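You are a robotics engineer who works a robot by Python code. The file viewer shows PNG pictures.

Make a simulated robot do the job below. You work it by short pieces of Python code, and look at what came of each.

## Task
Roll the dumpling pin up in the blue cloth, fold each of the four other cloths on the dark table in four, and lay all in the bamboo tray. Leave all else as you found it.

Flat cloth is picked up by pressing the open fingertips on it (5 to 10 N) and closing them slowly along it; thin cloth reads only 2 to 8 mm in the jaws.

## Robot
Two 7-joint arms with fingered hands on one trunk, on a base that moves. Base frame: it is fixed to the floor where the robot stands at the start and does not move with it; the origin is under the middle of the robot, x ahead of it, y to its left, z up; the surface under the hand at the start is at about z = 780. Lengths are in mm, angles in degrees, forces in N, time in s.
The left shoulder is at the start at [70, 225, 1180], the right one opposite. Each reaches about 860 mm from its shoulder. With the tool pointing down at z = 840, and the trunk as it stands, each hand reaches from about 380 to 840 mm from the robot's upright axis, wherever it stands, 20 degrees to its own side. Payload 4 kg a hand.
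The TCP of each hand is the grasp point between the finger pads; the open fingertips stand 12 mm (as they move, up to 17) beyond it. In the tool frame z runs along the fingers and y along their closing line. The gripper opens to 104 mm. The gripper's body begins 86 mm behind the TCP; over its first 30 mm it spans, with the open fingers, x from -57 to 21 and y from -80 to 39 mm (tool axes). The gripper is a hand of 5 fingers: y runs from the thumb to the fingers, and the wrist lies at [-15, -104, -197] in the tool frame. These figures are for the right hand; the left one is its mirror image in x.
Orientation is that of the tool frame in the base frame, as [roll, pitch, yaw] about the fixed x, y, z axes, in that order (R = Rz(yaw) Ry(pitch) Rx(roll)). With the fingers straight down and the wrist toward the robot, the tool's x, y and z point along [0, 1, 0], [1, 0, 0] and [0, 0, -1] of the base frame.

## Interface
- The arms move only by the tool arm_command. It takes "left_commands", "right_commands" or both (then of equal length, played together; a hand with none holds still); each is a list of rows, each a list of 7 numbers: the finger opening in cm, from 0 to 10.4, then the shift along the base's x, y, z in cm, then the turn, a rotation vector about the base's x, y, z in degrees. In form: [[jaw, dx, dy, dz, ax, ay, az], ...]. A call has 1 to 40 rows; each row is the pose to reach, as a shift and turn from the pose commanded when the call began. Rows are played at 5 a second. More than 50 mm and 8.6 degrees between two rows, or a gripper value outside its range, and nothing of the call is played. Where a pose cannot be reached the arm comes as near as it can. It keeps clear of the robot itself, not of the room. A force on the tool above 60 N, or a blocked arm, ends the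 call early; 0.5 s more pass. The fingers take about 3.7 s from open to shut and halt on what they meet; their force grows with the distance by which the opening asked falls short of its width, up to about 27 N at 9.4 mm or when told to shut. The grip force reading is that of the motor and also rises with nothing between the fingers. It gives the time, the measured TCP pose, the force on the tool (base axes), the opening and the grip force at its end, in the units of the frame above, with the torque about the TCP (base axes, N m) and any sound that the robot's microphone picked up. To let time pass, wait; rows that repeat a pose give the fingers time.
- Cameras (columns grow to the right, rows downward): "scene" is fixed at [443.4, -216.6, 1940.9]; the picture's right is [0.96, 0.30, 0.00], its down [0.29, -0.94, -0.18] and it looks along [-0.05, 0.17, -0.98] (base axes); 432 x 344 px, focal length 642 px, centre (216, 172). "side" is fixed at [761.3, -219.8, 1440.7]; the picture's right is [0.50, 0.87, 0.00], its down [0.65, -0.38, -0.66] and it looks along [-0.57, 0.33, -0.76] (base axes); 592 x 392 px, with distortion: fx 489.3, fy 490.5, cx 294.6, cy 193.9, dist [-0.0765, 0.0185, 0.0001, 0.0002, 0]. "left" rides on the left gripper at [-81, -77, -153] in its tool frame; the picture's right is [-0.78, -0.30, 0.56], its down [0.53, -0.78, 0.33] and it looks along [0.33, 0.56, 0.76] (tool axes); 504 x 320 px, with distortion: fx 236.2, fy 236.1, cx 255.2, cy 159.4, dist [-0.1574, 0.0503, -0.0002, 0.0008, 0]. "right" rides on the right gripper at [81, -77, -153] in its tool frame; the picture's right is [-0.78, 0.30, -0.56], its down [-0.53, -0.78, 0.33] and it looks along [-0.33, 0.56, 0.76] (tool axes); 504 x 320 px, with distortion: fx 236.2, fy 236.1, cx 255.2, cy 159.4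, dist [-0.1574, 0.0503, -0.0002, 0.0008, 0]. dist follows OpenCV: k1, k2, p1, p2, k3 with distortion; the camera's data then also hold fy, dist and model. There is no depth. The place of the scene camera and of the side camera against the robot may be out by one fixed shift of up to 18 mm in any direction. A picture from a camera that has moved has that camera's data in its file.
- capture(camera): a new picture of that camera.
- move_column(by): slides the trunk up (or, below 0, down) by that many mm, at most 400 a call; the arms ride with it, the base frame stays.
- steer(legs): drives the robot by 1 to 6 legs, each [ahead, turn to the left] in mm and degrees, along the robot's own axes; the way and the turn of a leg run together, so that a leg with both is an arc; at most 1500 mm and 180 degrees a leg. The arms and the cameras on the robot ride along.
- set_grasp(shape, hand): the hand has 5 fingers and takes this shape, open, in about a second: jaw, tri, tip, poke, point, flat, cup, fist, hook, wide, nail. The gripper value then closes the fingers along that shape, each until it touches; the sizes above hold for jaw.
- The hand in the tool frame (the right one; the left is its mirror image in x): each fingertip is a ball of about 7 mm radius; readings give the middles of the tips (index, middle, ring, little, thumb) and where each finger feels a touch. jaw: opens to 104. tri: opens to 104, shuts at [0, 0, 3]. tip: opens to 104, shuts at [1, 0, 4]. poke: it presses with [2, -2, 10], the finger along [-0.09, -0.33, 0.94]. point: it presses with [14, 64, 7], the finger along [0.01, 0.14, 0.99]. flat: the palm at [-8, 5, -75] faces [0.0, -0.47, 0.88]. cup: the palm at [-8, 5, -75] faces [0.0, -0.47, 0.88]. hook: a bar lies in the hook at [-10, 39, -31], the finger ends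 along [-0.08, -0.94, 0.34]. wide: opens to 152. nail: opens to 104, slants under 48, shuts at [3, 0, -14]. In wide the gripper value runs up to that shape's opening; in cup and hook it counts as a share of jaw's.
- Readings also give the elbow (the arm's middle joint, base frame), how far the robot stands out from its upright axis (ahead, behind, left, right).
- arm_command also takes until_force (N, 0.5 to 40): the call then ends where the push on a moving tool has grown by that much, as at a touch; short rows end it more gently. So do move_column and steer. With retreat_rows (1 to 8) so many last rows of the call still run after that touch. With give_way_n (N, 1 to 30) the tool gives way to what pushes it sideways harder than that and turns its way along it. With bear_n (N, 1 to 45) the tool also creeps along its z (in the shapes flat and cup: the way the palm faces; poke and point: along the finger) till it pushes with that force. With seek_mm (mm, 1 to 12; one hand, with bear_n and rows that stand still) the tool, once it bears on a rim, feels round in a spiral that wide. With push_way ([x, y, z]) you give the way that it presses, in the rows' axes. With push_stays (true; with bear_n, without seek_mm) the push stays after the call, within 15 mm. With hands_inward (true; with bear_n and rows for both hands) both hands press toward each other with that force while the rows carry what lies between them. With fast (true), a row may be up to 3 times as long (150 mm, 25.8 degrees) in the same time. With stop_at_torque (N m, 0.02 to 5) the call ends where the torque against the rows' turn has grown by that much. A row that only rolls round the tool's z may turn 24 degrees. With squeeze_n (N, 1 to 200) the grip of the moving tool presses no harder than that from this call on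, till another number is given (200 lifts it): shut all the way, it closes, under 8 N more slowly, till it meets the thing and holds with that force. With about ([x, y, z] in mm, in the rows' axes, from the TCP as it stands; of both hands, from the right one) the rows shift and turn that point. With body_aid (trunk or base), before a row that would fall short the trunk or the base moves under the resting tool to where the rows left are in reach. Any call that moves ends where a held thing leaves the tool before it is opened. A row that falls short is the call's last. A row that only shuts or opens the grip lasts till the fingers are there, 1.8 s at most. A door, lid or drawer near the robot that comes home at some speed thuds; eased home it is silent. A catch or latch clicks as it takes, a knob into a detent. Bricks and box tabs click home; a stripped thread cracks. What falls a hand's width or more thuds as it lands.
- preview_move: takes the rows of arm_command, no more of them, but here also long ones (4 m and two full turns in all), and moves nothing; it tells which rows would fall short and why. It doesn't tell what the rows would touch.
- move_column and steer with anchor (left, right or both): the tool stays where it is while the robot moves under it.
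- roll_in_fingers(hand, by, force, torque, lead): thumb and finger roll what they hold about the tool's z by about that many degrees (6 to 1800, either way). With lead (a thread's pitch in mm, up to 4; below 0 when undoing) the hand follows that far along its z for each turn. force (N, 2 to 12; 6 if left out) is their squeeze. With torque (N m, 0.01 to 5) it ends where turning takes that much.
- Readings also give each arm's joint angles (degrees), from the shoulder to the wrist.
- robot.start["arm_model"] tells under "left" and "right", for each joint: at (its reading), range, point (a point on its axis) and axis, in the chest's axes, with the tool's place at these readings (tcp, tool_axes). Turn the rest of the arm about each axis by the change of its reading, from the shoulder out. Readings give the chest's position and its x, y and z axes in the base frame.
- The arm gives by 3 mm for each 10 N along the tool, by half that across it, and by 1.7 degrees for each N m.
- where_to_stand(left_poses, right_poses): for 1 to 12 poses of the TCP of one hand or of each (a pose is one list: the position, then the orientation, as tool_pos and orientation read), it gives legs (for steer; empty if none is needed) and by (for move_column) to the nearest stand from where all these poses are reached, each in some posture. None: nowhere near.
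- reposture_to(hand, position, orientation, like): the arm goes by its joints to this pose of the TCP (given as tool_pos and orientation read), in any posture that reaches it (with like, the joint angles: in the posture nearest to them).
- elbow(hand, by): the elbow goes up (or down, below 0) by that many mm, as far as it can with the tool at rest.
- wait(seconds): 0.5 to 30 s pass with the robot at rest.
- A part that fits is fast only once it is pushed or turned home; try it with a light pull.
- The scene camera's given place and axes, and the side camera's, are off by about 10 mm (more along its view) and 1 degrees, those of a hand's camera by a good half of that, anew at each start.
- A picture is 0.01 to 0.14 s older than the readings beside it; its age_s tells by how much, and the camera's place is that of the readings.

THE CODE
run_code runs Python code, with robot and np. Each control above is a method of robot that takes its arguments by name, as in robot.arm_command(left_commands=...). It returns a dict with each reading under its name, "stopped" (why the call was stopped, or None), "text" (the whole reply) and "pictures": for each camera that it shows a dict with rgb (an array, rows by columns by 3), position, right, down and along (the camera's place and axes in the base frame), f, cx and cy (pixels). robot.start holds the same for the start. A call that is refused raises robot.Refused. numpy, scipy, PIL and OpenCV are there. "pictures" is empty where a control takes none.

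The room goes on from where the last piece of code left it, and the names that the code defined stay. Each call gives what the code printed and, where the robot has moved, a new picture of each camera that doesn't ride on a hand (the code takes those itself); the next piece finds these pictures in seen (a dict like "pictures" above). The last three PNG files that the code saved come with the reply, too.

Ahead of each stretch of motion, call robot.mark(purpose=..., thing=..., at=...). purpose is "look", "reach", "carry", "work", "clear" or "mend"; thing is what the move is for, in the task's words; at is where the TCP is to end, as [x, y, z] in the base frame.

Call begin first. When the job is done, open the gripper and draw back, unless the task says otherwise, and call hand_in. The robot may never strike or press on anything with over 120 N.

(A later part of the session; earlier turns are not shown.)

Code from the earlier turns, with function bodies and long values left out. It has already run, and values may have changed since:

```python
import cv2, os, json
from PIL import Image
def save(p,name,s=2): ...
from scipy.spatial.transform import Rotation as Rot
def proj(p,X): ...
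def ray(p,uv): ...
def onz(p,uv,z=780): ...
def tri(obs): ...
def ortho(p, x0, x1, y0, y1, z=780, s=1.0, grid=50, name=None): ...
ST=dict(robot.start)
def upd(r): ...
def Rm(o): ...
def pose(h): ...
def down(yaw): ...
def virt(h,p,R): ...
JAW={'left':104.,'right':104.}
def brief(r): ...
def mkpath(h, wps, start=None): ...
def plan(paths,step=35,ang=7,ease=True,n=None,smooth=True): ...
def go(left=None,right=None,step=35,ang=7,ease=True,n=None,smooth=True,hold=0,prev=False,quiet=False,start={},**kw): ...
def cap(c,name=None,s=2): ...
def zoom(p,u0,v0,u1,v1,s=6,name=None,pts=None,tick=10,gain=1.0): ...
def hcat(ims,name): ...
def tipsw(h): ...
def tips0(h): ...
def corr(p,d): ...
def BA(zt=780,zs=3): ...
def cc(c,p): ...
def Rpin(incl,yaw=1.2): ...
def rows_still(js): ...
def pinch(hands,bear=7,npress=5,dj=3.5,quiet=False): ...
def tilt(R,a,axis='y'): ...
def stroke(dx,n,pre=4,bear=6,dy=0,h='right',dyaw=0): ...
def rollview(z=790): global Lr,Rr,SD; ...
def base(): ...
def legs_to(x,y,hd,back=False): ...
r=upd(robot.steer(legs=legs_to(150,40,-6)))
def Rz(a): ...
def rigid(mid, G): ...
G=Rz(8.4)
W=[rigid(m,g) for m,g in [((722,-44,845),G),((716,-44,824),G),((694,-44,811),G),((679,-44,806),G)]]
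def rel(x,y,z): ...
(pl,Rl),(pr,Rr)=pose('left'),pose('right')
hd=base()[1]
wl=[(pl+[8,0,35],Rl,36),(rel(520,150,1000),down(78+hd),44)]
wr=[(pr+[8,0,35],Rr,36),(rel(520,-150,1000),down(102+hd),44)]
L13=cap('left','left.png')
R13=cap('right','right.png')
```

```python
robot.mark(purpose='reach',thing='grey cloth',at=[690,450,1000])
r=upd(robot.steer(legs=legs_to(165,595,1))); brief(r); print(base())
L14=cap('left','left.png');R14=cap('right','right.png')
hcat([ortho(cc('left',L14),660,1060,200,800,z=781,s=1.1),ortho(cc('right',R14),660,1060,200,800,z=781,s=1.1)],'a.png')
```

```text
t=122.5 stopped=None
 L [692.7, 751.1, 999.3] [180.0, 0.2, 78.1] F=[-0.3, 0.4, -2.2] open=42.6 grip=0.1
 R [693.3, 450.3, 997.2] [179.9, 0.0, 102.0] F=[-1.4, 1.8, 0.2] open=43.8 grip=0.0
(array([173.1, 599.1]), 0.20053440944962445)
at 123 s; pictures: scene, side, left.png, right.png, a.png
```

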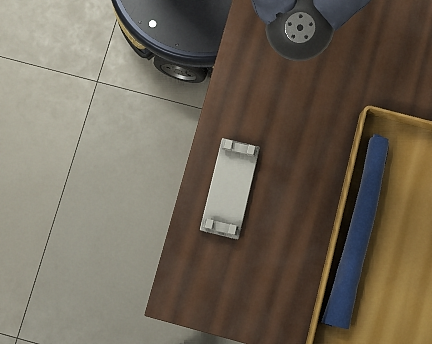

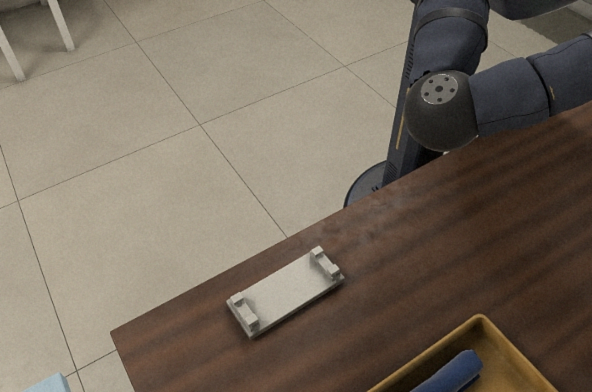

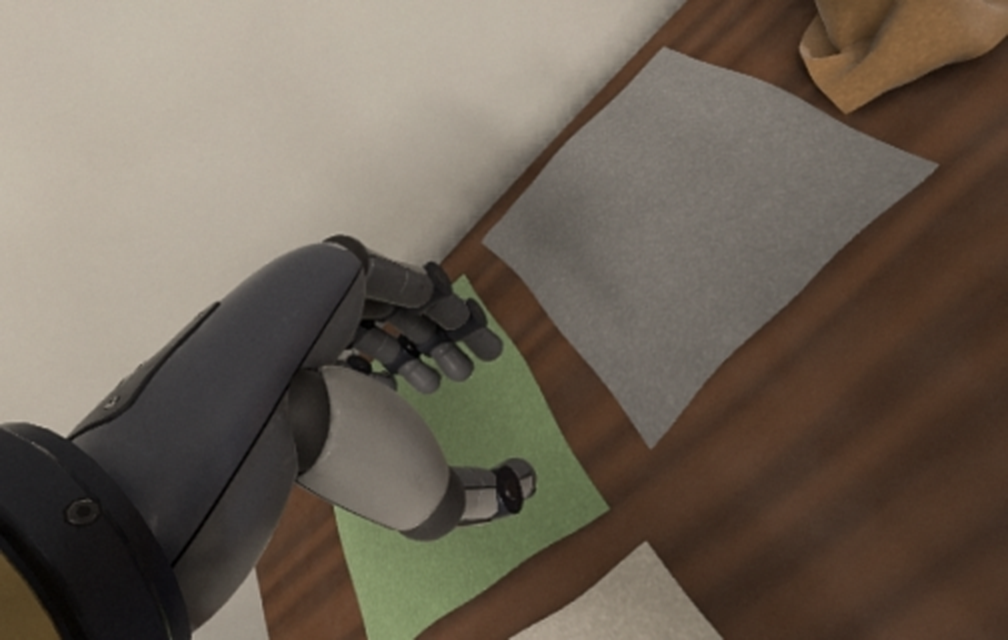

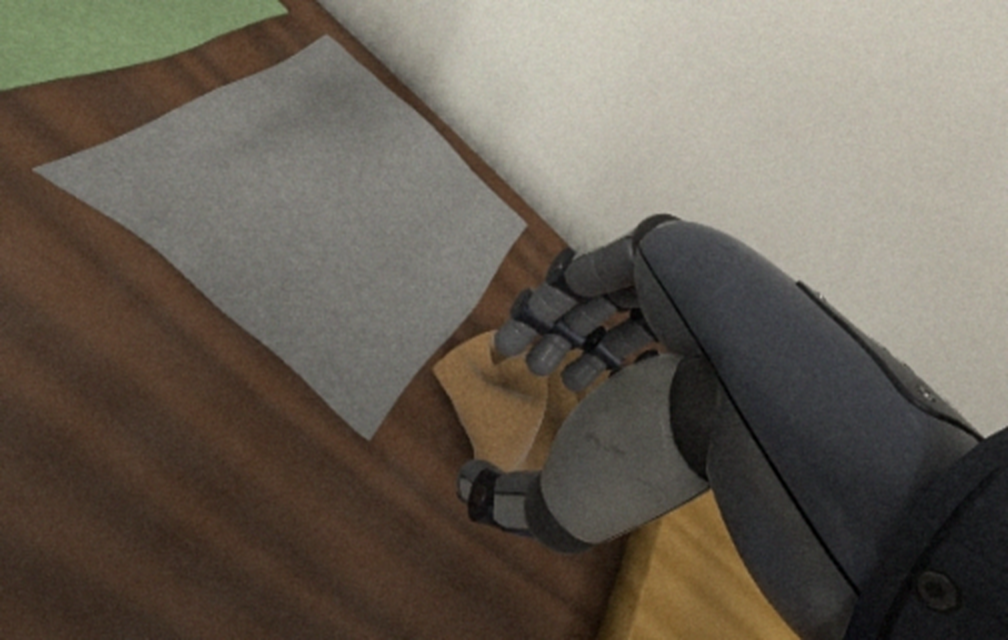

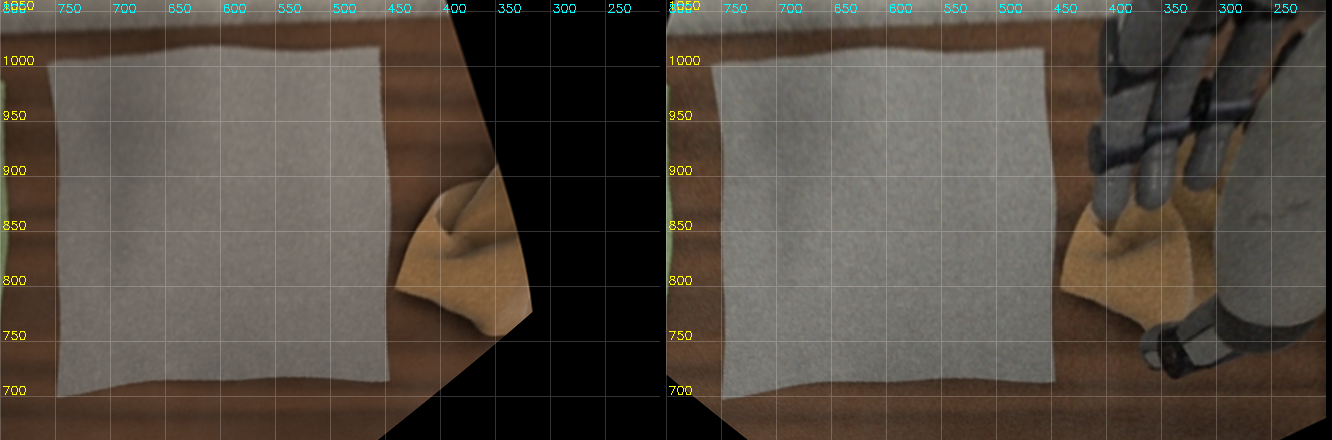

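```python
def press_shut(hands,bear=7):
    cmd={h+'_commands':rows_still([JAW[h]]*4+[0,0,0]) for h in hands}
    r=upd(robot.arm_command(**cmd,bear_n=bear,squeeze_n=200))
    for h in hands: JAW[h]=0.
    brief(r); return r
def both(name='a.png',gain=1.3):
    global Lc,Rc
    Lc=cap('left');Rc=cap('right')
    a=np.vstack([cv2.resize(np.asarray(p['rgb']).astype(np.uint8),None,fx=2,fy=2,interpolation=cv2.INTER_CUBIC) for p in(Lc,Rc)])
    Image.fromarray(np.clip(a*float(gain),0,255).astype(np.uint8)).save(name)
pl=np.array([855,712,795.]);pr=np.array([865,490,795.]);RL=down(88.5);RR=down(96.5)
wl=[(pl+[-15,0,45],RL,32),(pl,RL,32)];wr=[(pr+[-15,0,45],RR,32),(pr,RR,32)]
go(right=wr,left=wl,prev=True)
robot.mark(purpose='reach',thing='grey cloth',at=pr.tolist())
go(right=wr,left=wl,step=28)
robot.mark(purpose='work',thing='grey cloth: pinch its middle line',at=[865,490,792])
press_shut(['left','right'])
both()
```

```text
9 rows: every row is in reach
t=125.2 stopped=None
 L [854.7, 711.1, 794.9] [179.9, -0.1, 88.6] F=[-0.1, 0.9, -0.7] open=32.7 grip=0.1
 R [865.0, 489.9, 794.7] [179.9, -0.1, 96.5] F=[0.3, 3.1, -0.5] open=33.0 grip=0.1
  left joints allow a turn about the tool's z of: [20.0, -70.0]
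  right joints allow a turn about the tool's z of: [70.0, -70.0]
t=128.5 stopped=None
 L [854.3, 711.2, 792.3] [179.7, 0.0, 88.7] F=[1.2, -1.0, 4.9] open=0.0 grip=26.8
 R [864.2, 492.3, 794.3] [179.6, -0.4, 96.7] F=[-0.9, 3.1, 7.1] open=0.0 grip=27.0
  left joints allow a turn about the tool's z of: [20.0, -70.0]
  right joints allow a turn about the tool's z of: [70.0, -60.0]
at 129 s; pictures: scene, side, a.png
```

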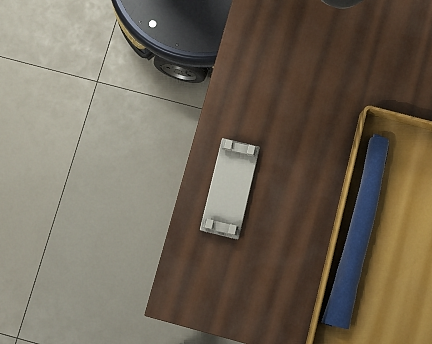

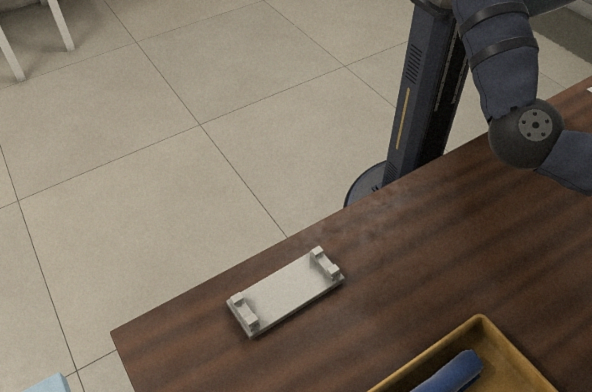

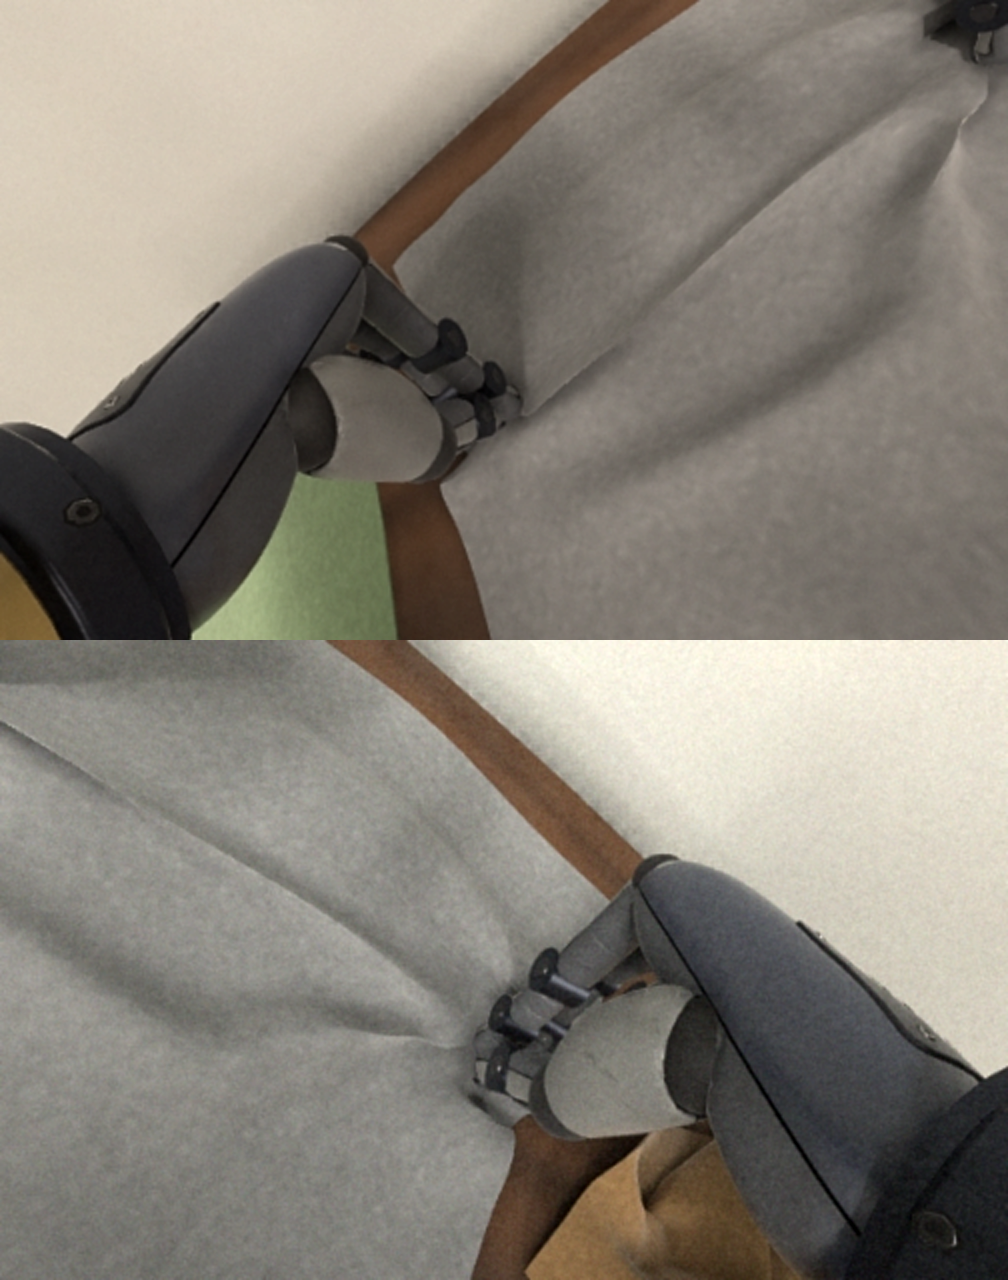

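```python
robot.mark(purpose='work',thing='grey cloth: first fold',at=[850,490,960])
wl=[((854,712,880),tilt(RL,-4)),((838,712,962),tilt(RL,-12))];wr=[((864,491,880),tilt(RR,-4)),((846,491,962),tilt(RR,-12))]
go(right=wr,left=wl,step=18)
both()
```

```text
t=131.3 stopped=None
 L [838.4, 712.9, 957.8] [168.1, -0.5, 88.4] F=[-0.6, 0.8, -1.4] open=0.0 grip=2.3
 R [846.9, 488.1, 955.9] [168.6, 1.8, 96.1] F=[-0.6, 0.8, -2.5] open=0.0 grip=26.9
  left joints allow a turn about the tool's z of: [30.0, -130.0]
  right joints allow a turn about the tool's z of: [120.0, -120.0]
at 132 s; pictures: scene, side, a.png
```

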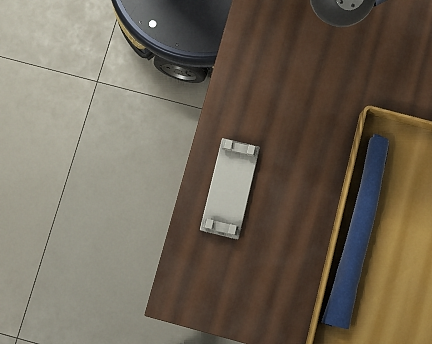

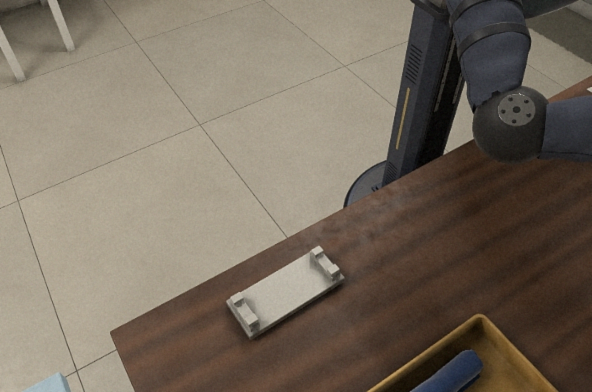

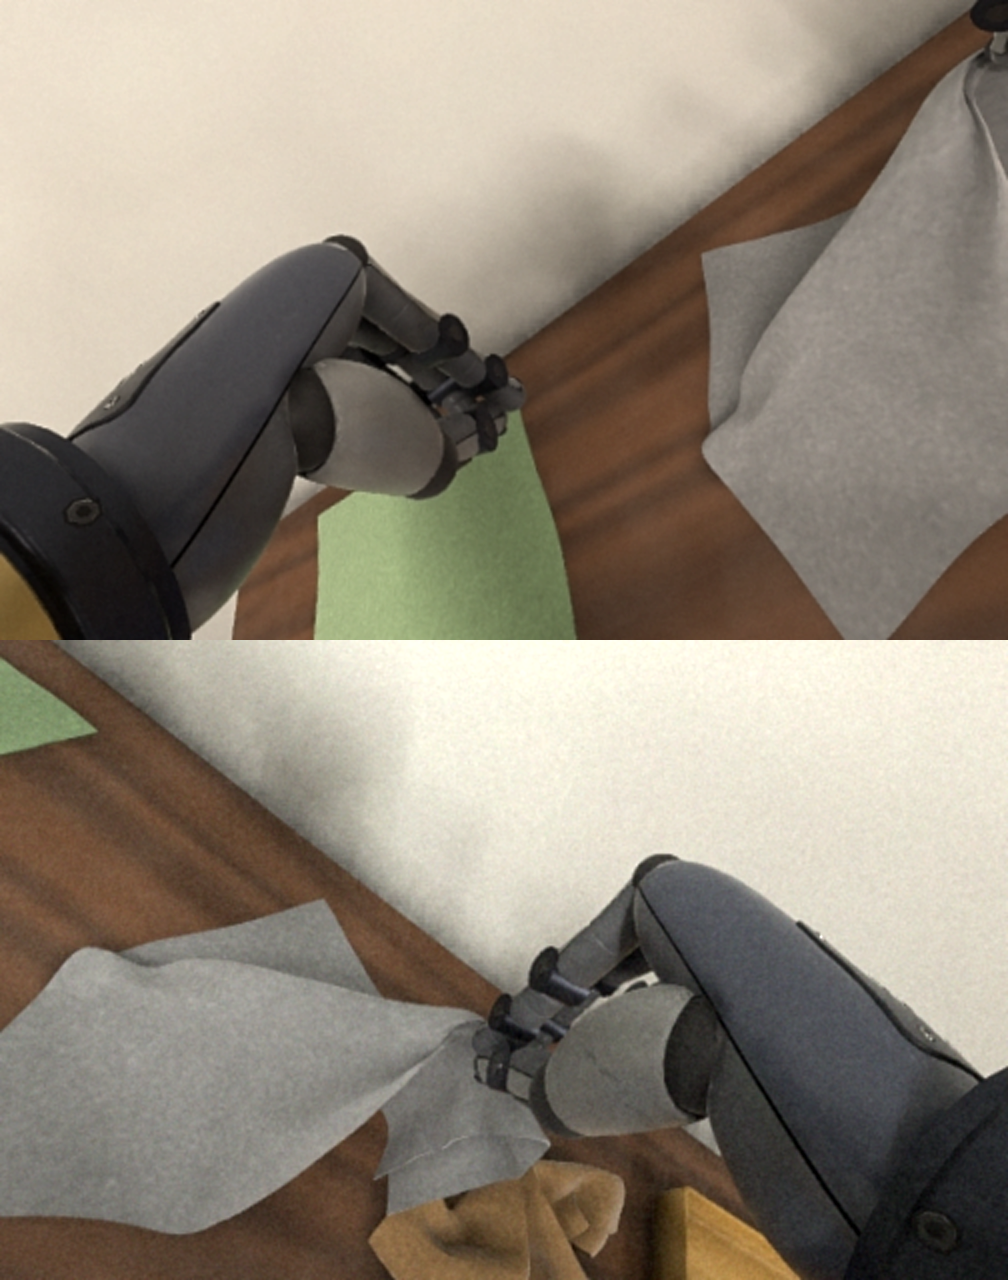

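```python
hcat([ortho(cc('left',Lc),660,1060,380,800,z=781,s=1.5,grid=25),ortho(cc('right',Rc),660,1060,380,800,z=781,s=1.5,grid=25)],'a.png')
hcat([zoom(Lc,330,110,504,320,3.5,gain=1.3),zoom(Rc,0,110,200,310,3.5,gain=1.3)],'b.png')
print(ST['left_fingertips'],ST['right_fingertips'])
```

```text
[[-8.1, 2.6, 4.2], [12.4, 4.5, 5.2], [28.4, 4.0, 1.3], [41.7, 6.0, -12.0], [1.9, -3.4, 0.2]] [[5.6, -0.7, 3.3], [-10.1, 1.6, 4.3], [-27.6, -0.1, 1.4], [-43.1, 1.6, -12.3], [1.3, -6.8, 3.4]]
at 132 s; pictures: a.png, b.png
```

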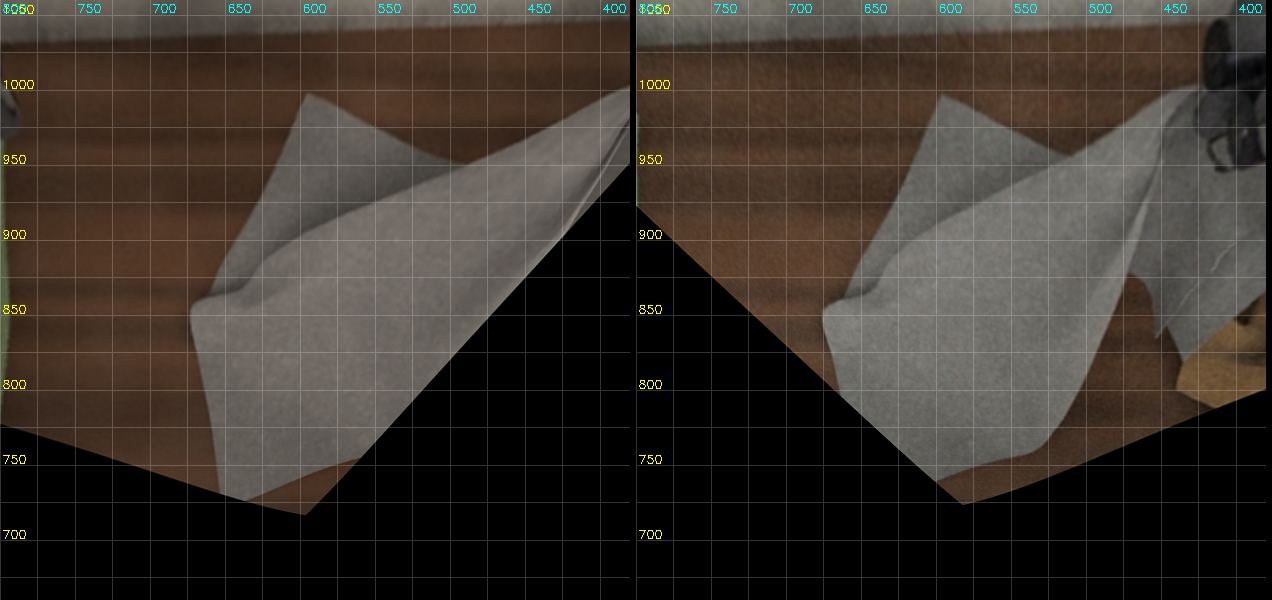

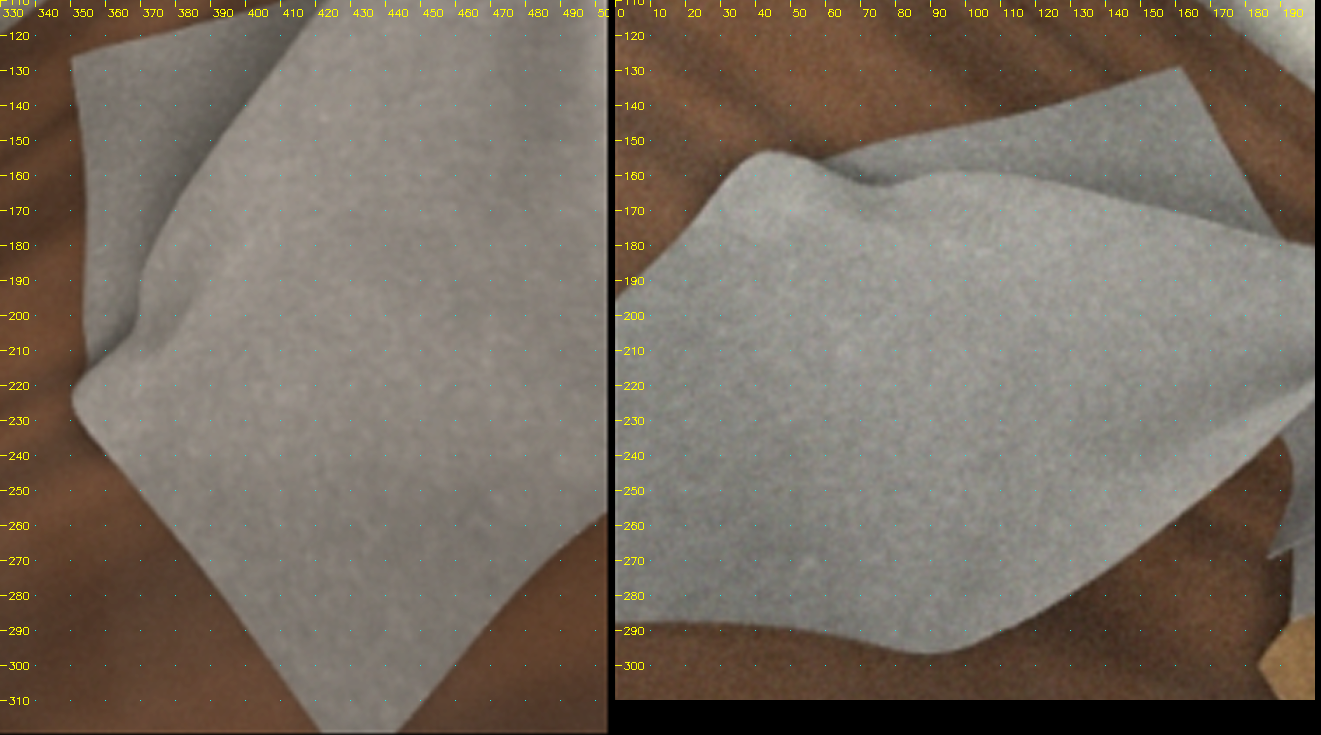

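```python
print(tri([(cc('left',Lc),(351,222)),(cc('right',Rc),(42,154))]))
robot.mark(purpose='mend',thing='grey cloth: pinch the left side again',at=[849,637,792])
RL=down(80)
wl=[((846,660,860),tilt(RL,-3),44),((849,637,815),RL,44)]
go(left=wl,prev=True)
go(left=wl,step=18)
both()
ortho(cc('left',Lc),660,1060,480,760,z=781,s=2,grid=25,name='b.png');
```

```text
(array([846.56228525, 667.03899957, 801.24859865]), [array([1. , 1.2]), array([ 1.2, -1.5])])
6 rows: every row is in reach
t=134.7 stopped=None
 L [849.4, 637.3, 814.7] [180.0, 0.3, 80.0] F=[0.3, 1.8, -1.2] open=42.9 grip=0.1
 R [846.8, 488.8, 956.0] [168.7, 1.8, 96.1] F=[-0.3, 0.3, -2.7] open=0.0 grip=27.1
  left joints allow a turn about the tool's z of: [20.0, -70.0]
at 135 s; pictures: scene, side, a.png, b.png
```

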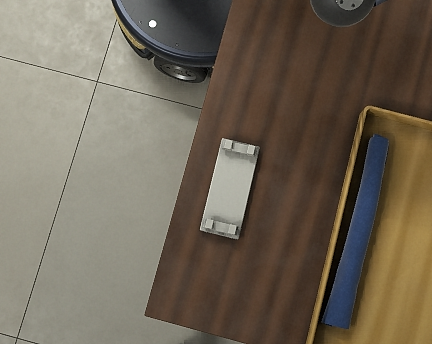

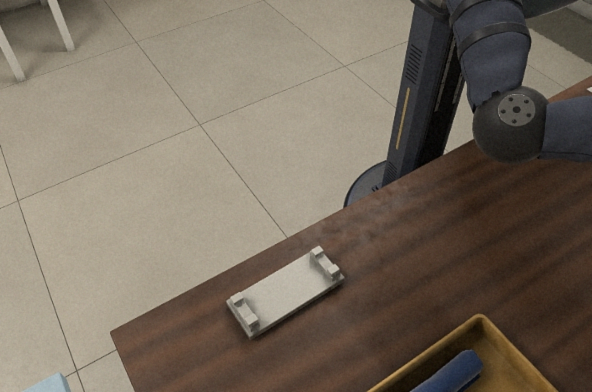

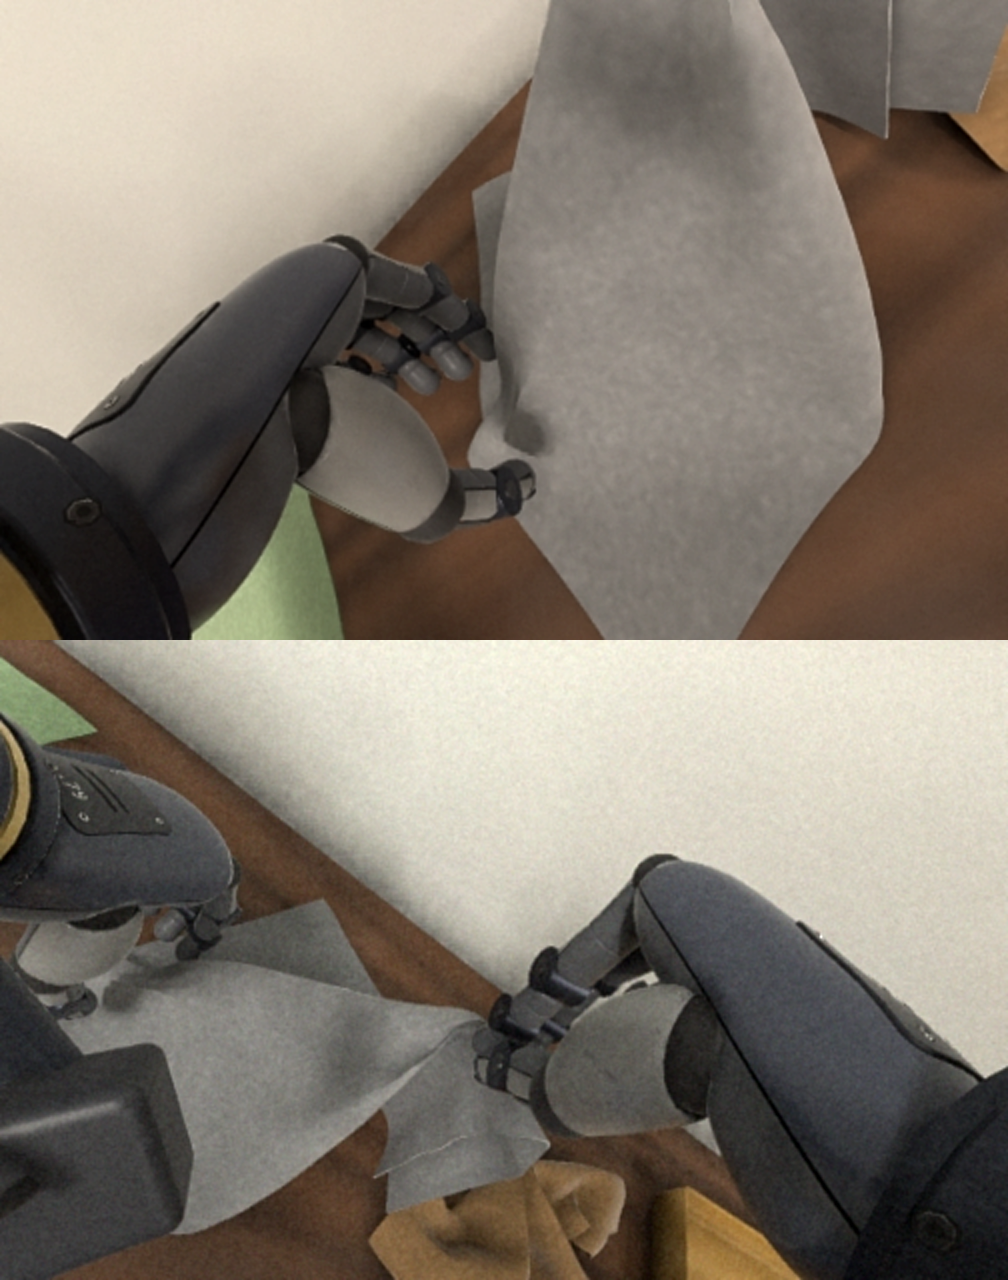

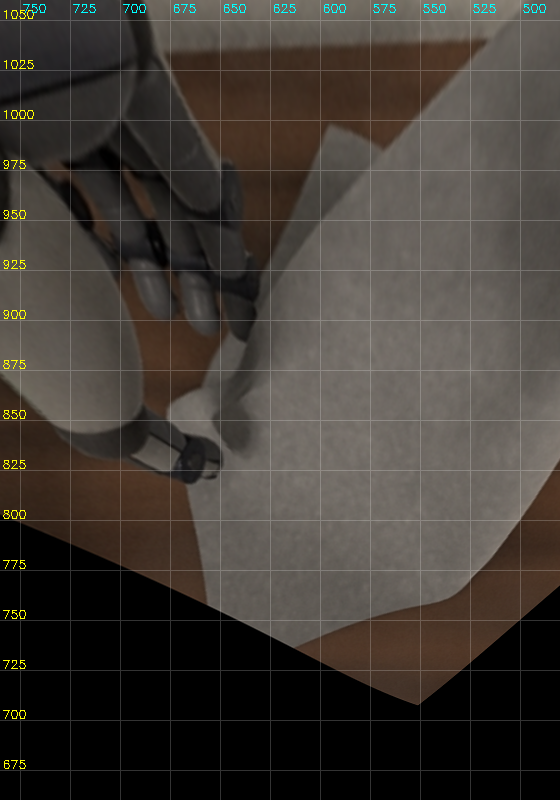

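```python
go(left=[((859,632,796),RL,44)],step=8,quiet=True)
press_shut(['left'])
both()
```

```text
t=139.5 stopped=None
 L [859.3, 630.9, 792.7] [180.0, -0.1, 80.0] F=[-0.8, 0.5, 6.5] open=0.0 grip=26.9
 R [846.0, 488.7, 956.6] [168.6, 1.8, 96.1] F=[-0.3, 0.5, -3.0] open=0.0 grip=27.4
  left joints allow a turn about the tool's z of: [20.0, -60.0]
at 140 s; pictures: scene, side, a.png
```

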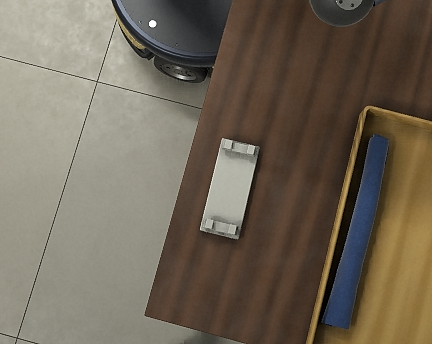

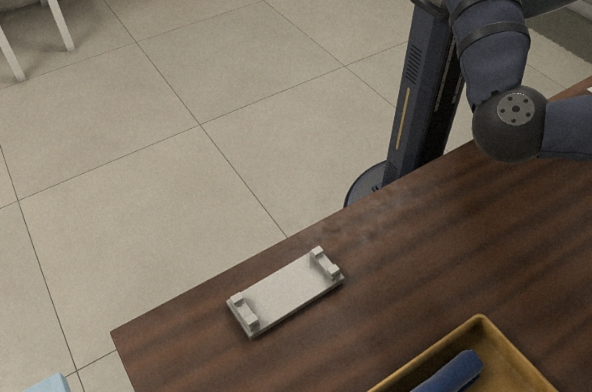

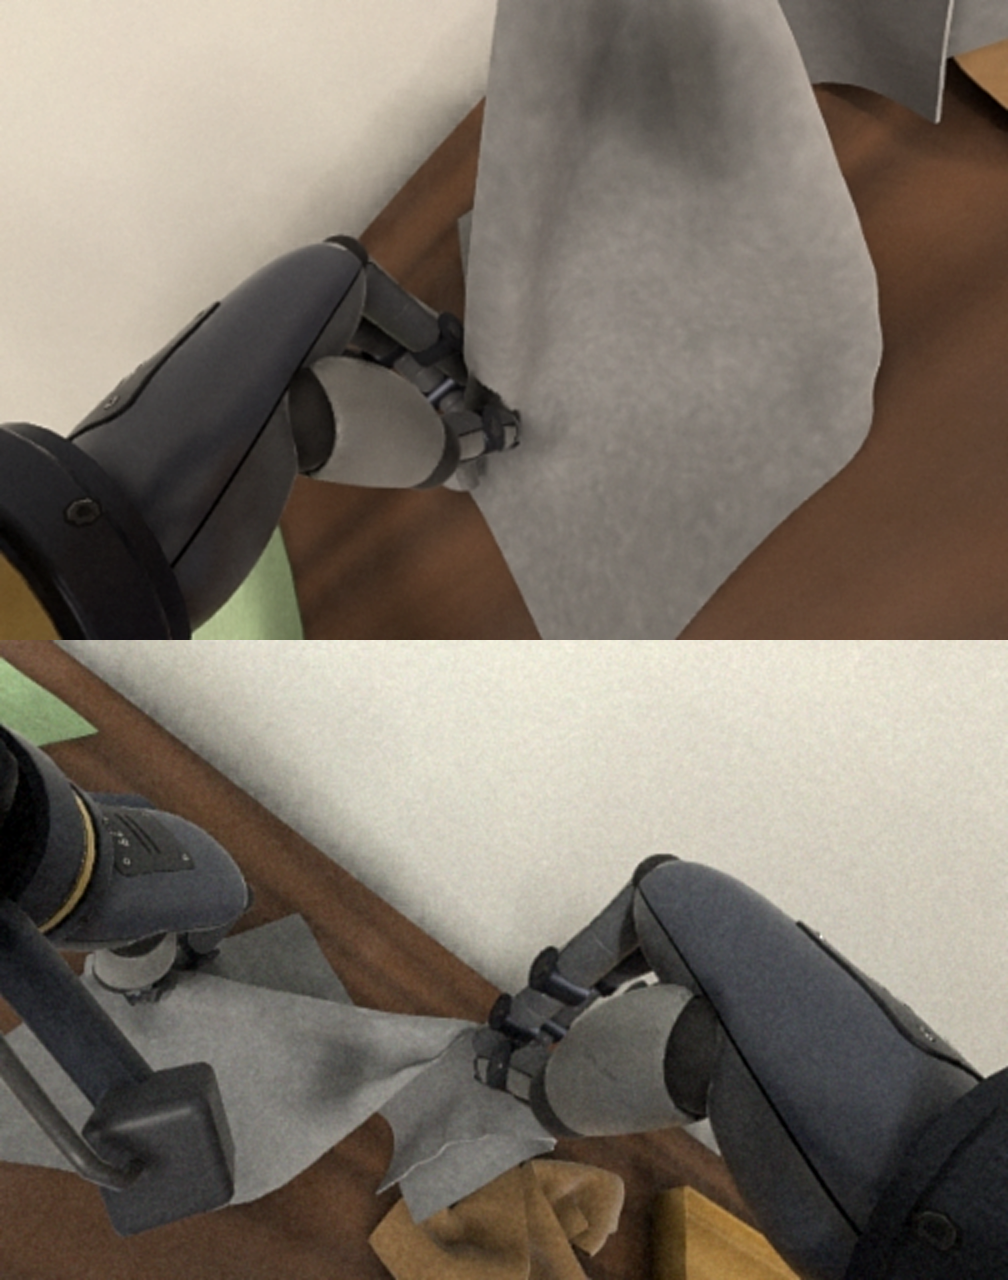

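```python
robot.mark(purpose='work',thing='grey cloth: first fold',at=[840,698,958])
wl=[((852,660,870),tilt(down(82),-4)),((840,698,960),tilt(down(85),-12))]
go(left=wl,step=18)
both()
```

```text
t=143.2 stopped=None
 L [839.6, 699.3, 955.9] [168.4, -1.3, 85.4] F=[1.4, 0.5, -2.2] open=0.0 grip=26.8
 R [846.6, 488.8, 956.2] [168.7, 1.8, 96.1] F=[-0.3, 0.1, -0.4] open=0.0 grip=26.6
  left joints allow a turn about the tool's z of: [30.0, -130.0]
at 144 s; pictures: scene, side, a.png
```

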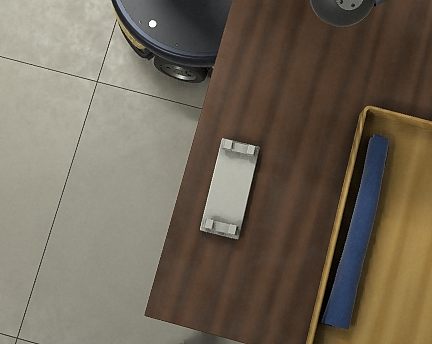

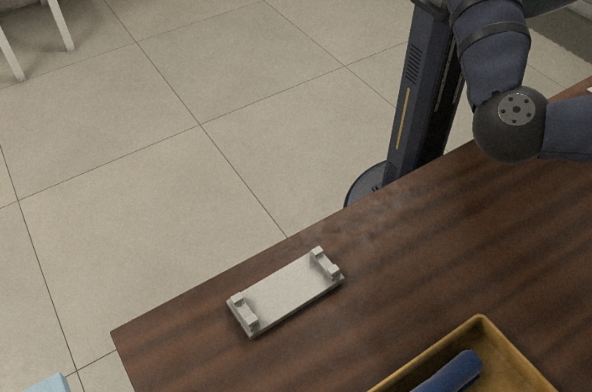

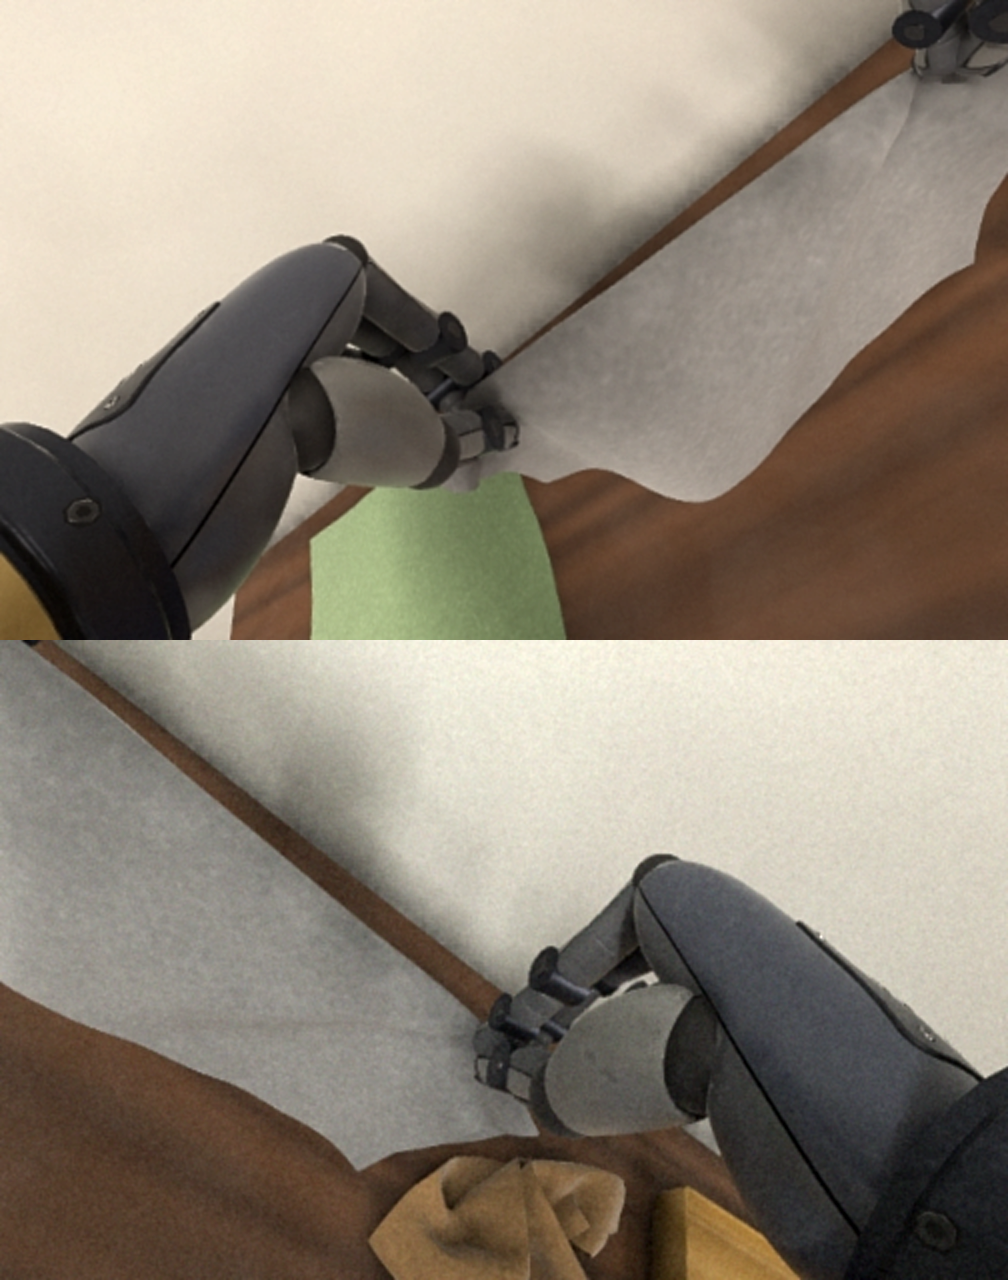

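```python
def pair(mid,half,tl,toe=5,yaw=0):
    G=Rz(yaw); v=G.apply([0,half,0]); m=np.array(mid,float)
    return (m+v,G*tilt(down(90-toe),tl)),(m-v,G*tilt(down(90+toe),tl))
W=[pair((800,602,940),105.5,-14,5,1.5),pair((720,606,875),106,-20,5,1.5),pair((640,606,815),106,-27,5,1.5),pair((590,606,799),106,-30,5,1.5)]
wl=[w[0] for w in W];wr=[w[1] for w in W]
go(right=wr,left=wl,prev=True)
robot.mark(purpose='work',thing='grey cloth: first fold',at=wr[-1][0].round().tolist())
go(right=wr,left=wl,step=17)
both()
```

```text
10 rows: every row is in reach
t=150.1 stopped=None
 L [586.8, 711.0, 798.8] [149.9, -2.5, 87.0] F=[0.1, 3.3, -2.1] open=0.0 grip=26.8
 R [592.7, 500.0, 799.4] [150.0, 2.3, 96.0] F=[-1.1, 1.0, 1.0] open=0.0 grip=26.4
  left joints allow a turn about the tool's z of: [100.0, -100.0]
  right joints allow a turn about the tool's z of: [100.0, -120.0]
at 150 s; pictures: scene, side, a.png
```

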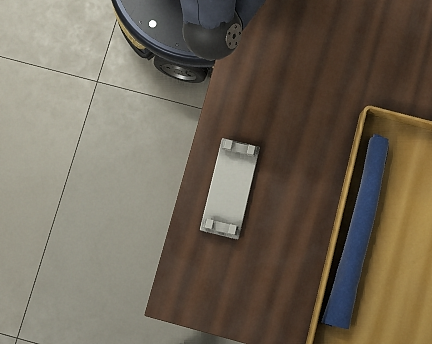

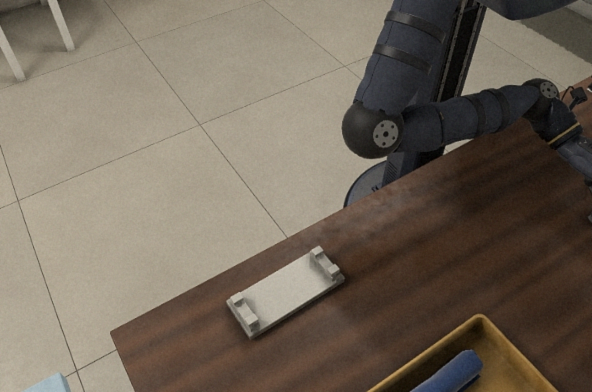

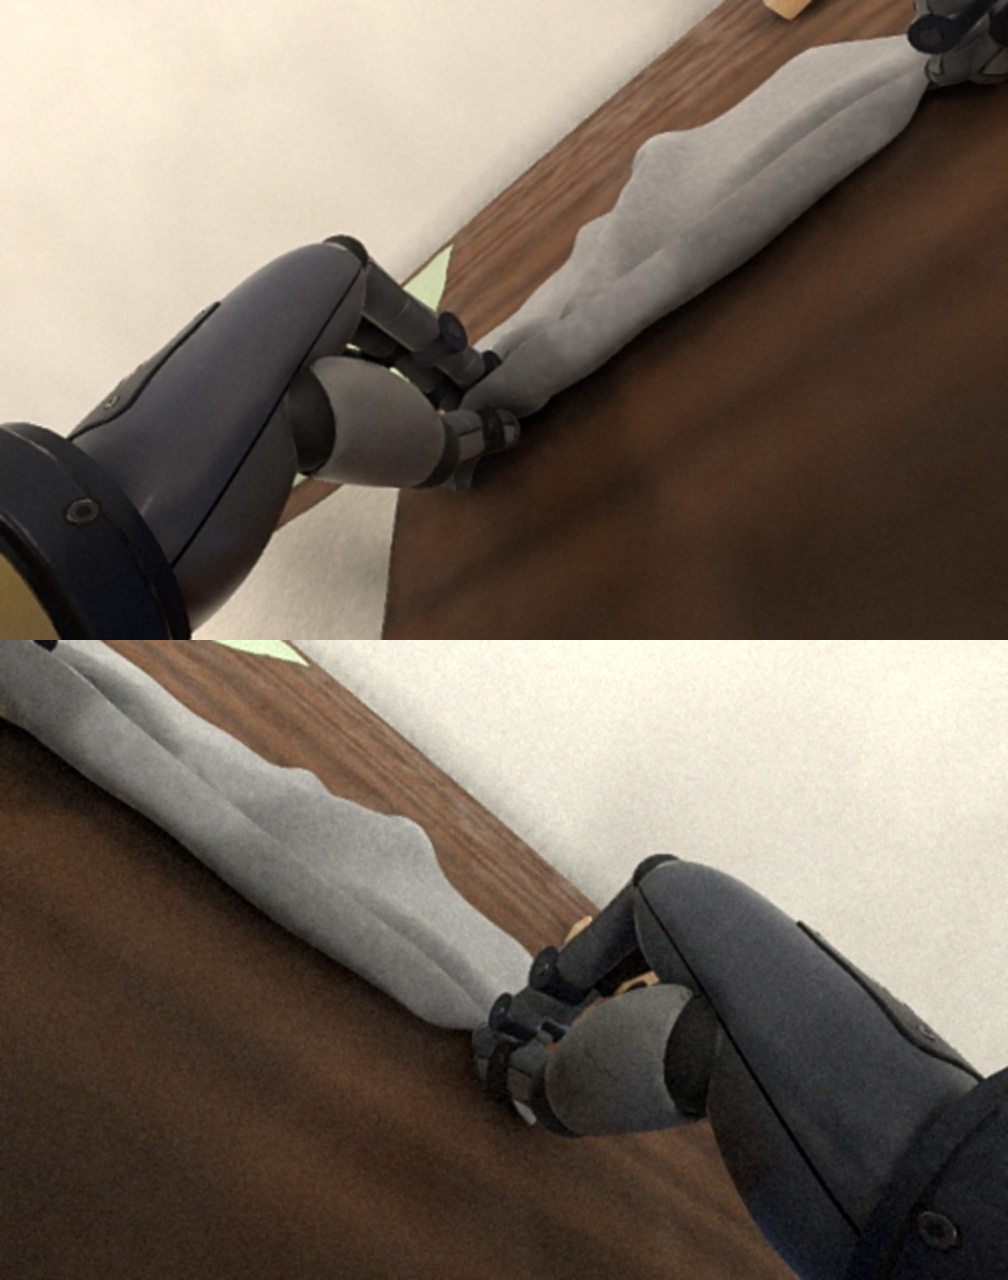

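```python
robot.mark(purpose='clear',thing='grey cloth',at=[620,480,930])
(pl,Rl),(pr,Rr)=pose('left'),pose('right')
go(left=[(pl+[0,0,5],None,24)],right=[(pr+[0,0,5],None,24)],n=2,hold=2,ease=False,quiet=True)
wl=[(pl+[-8,4,40],tilt(down(84),-24),40),((630,735,940),down(50),40)]
wr=[(pr+[-8,-4,40],tilt(down(99),-24),40),((630,475,940),down(130),40)]
go(right=wr,left=wl,step=22,ang=6)
both()
def orth2(x0,x1,y0,y1,z=783,s=1.5,name='b.png',gain=1.3,grid=25):
    a=[np.clip(ortho(cc(h,p),x0,x1,y0,y1,z=z,s=s,grid=grid)*float(gain),0,255).astype(np.uint8) for h,p in(('left',Lc),('right',Rc))]
    hcat(a,name)
orth2(540,820,400,800)
```

```text
t=153.7 stopped=None
 L [630.1, 735.2, 940.2] [179.9, 0.2, 50.1] F=[-1.5, 1.6, -0.2] open=40.8 grip=0.1
 R [630.6, 474.6, 940.6] [179.5, 0.1, 130.0] F=[-0.9, 1.5, -3.1] open=38.7 grip=0.0
  left joints allow a turn about the tool's z of: [200.0, -130.0]
  right joints allow a turn about the tool's z of: [120.0, -210.0]
at 154 s; pictures: scene, side, a.png, b.png
```

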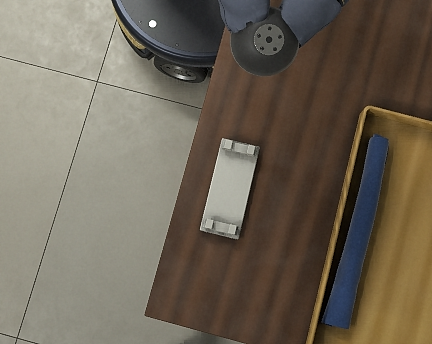

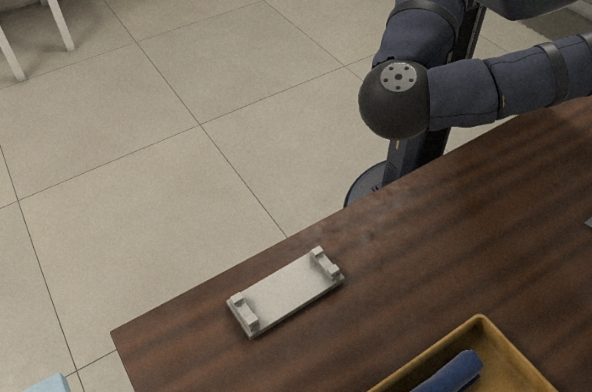

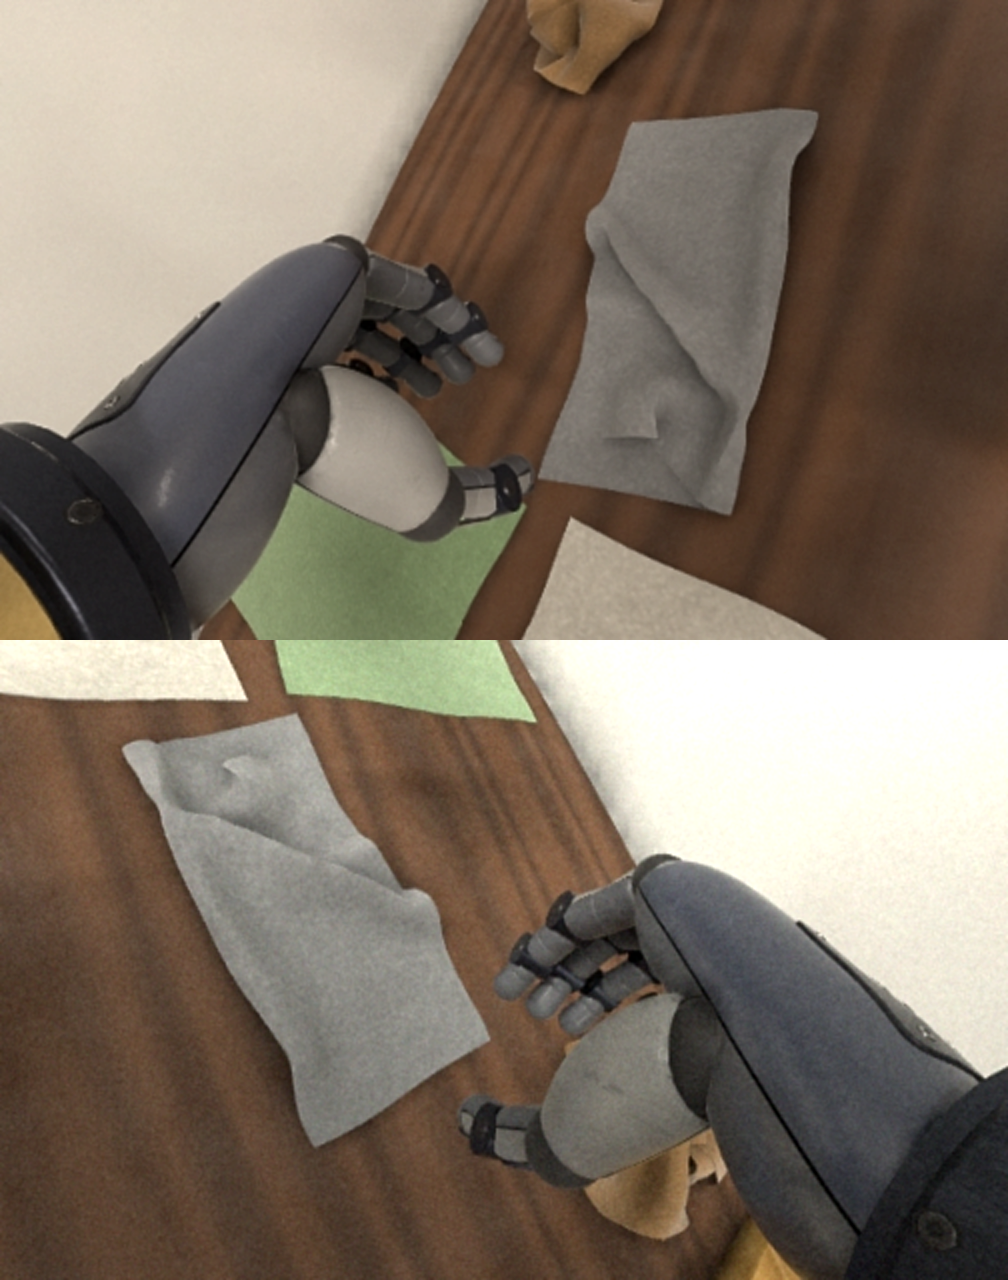

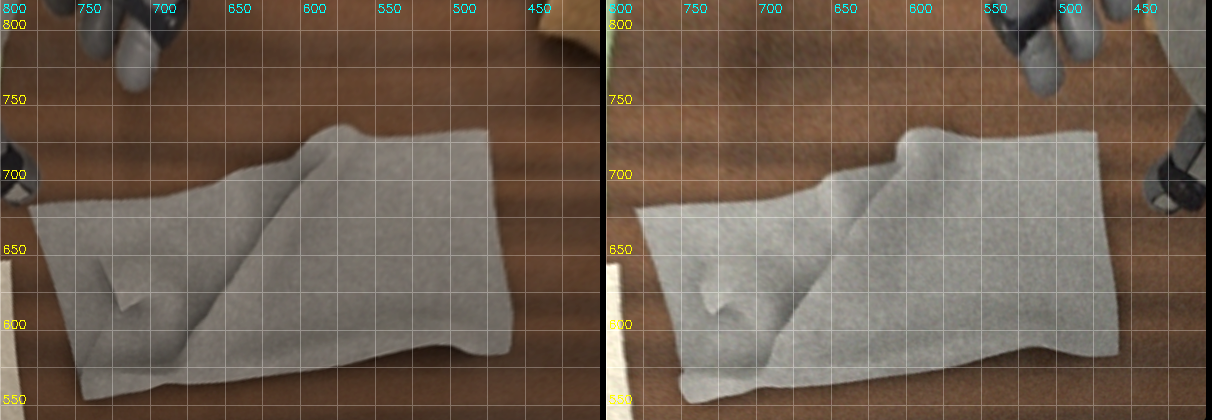

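```python
def enh(im):
    g=cv2.cvtColor(im,cv2.COLOR_RGB2LAB); g[...,0]=cv2.createCLAHE(3,(3,3)).apply(g[...,0]); return cv2.cvtColor(g,cv2.COLOR_LAB2RGB)
def avg(c,n=6):
    ps=[cap(c) for _ in range(n)]; p=dict(ps[0]); p['rgb']=np.mean([np.asarray(q['rgb'],float) for q in ps],0).round().astype(np.uint8); return p
Lc=avg('left');Rc=avg('right')
hcat([enh(zoom(Lc,255,45,420,270,4.2,tick=20))],'a.png')
hcat([enh(zoom(Rc,50,25,255,260,4.2,tick=20))],'b.png')
```

```text
at 154 s; pictures: a.png, b.png
```

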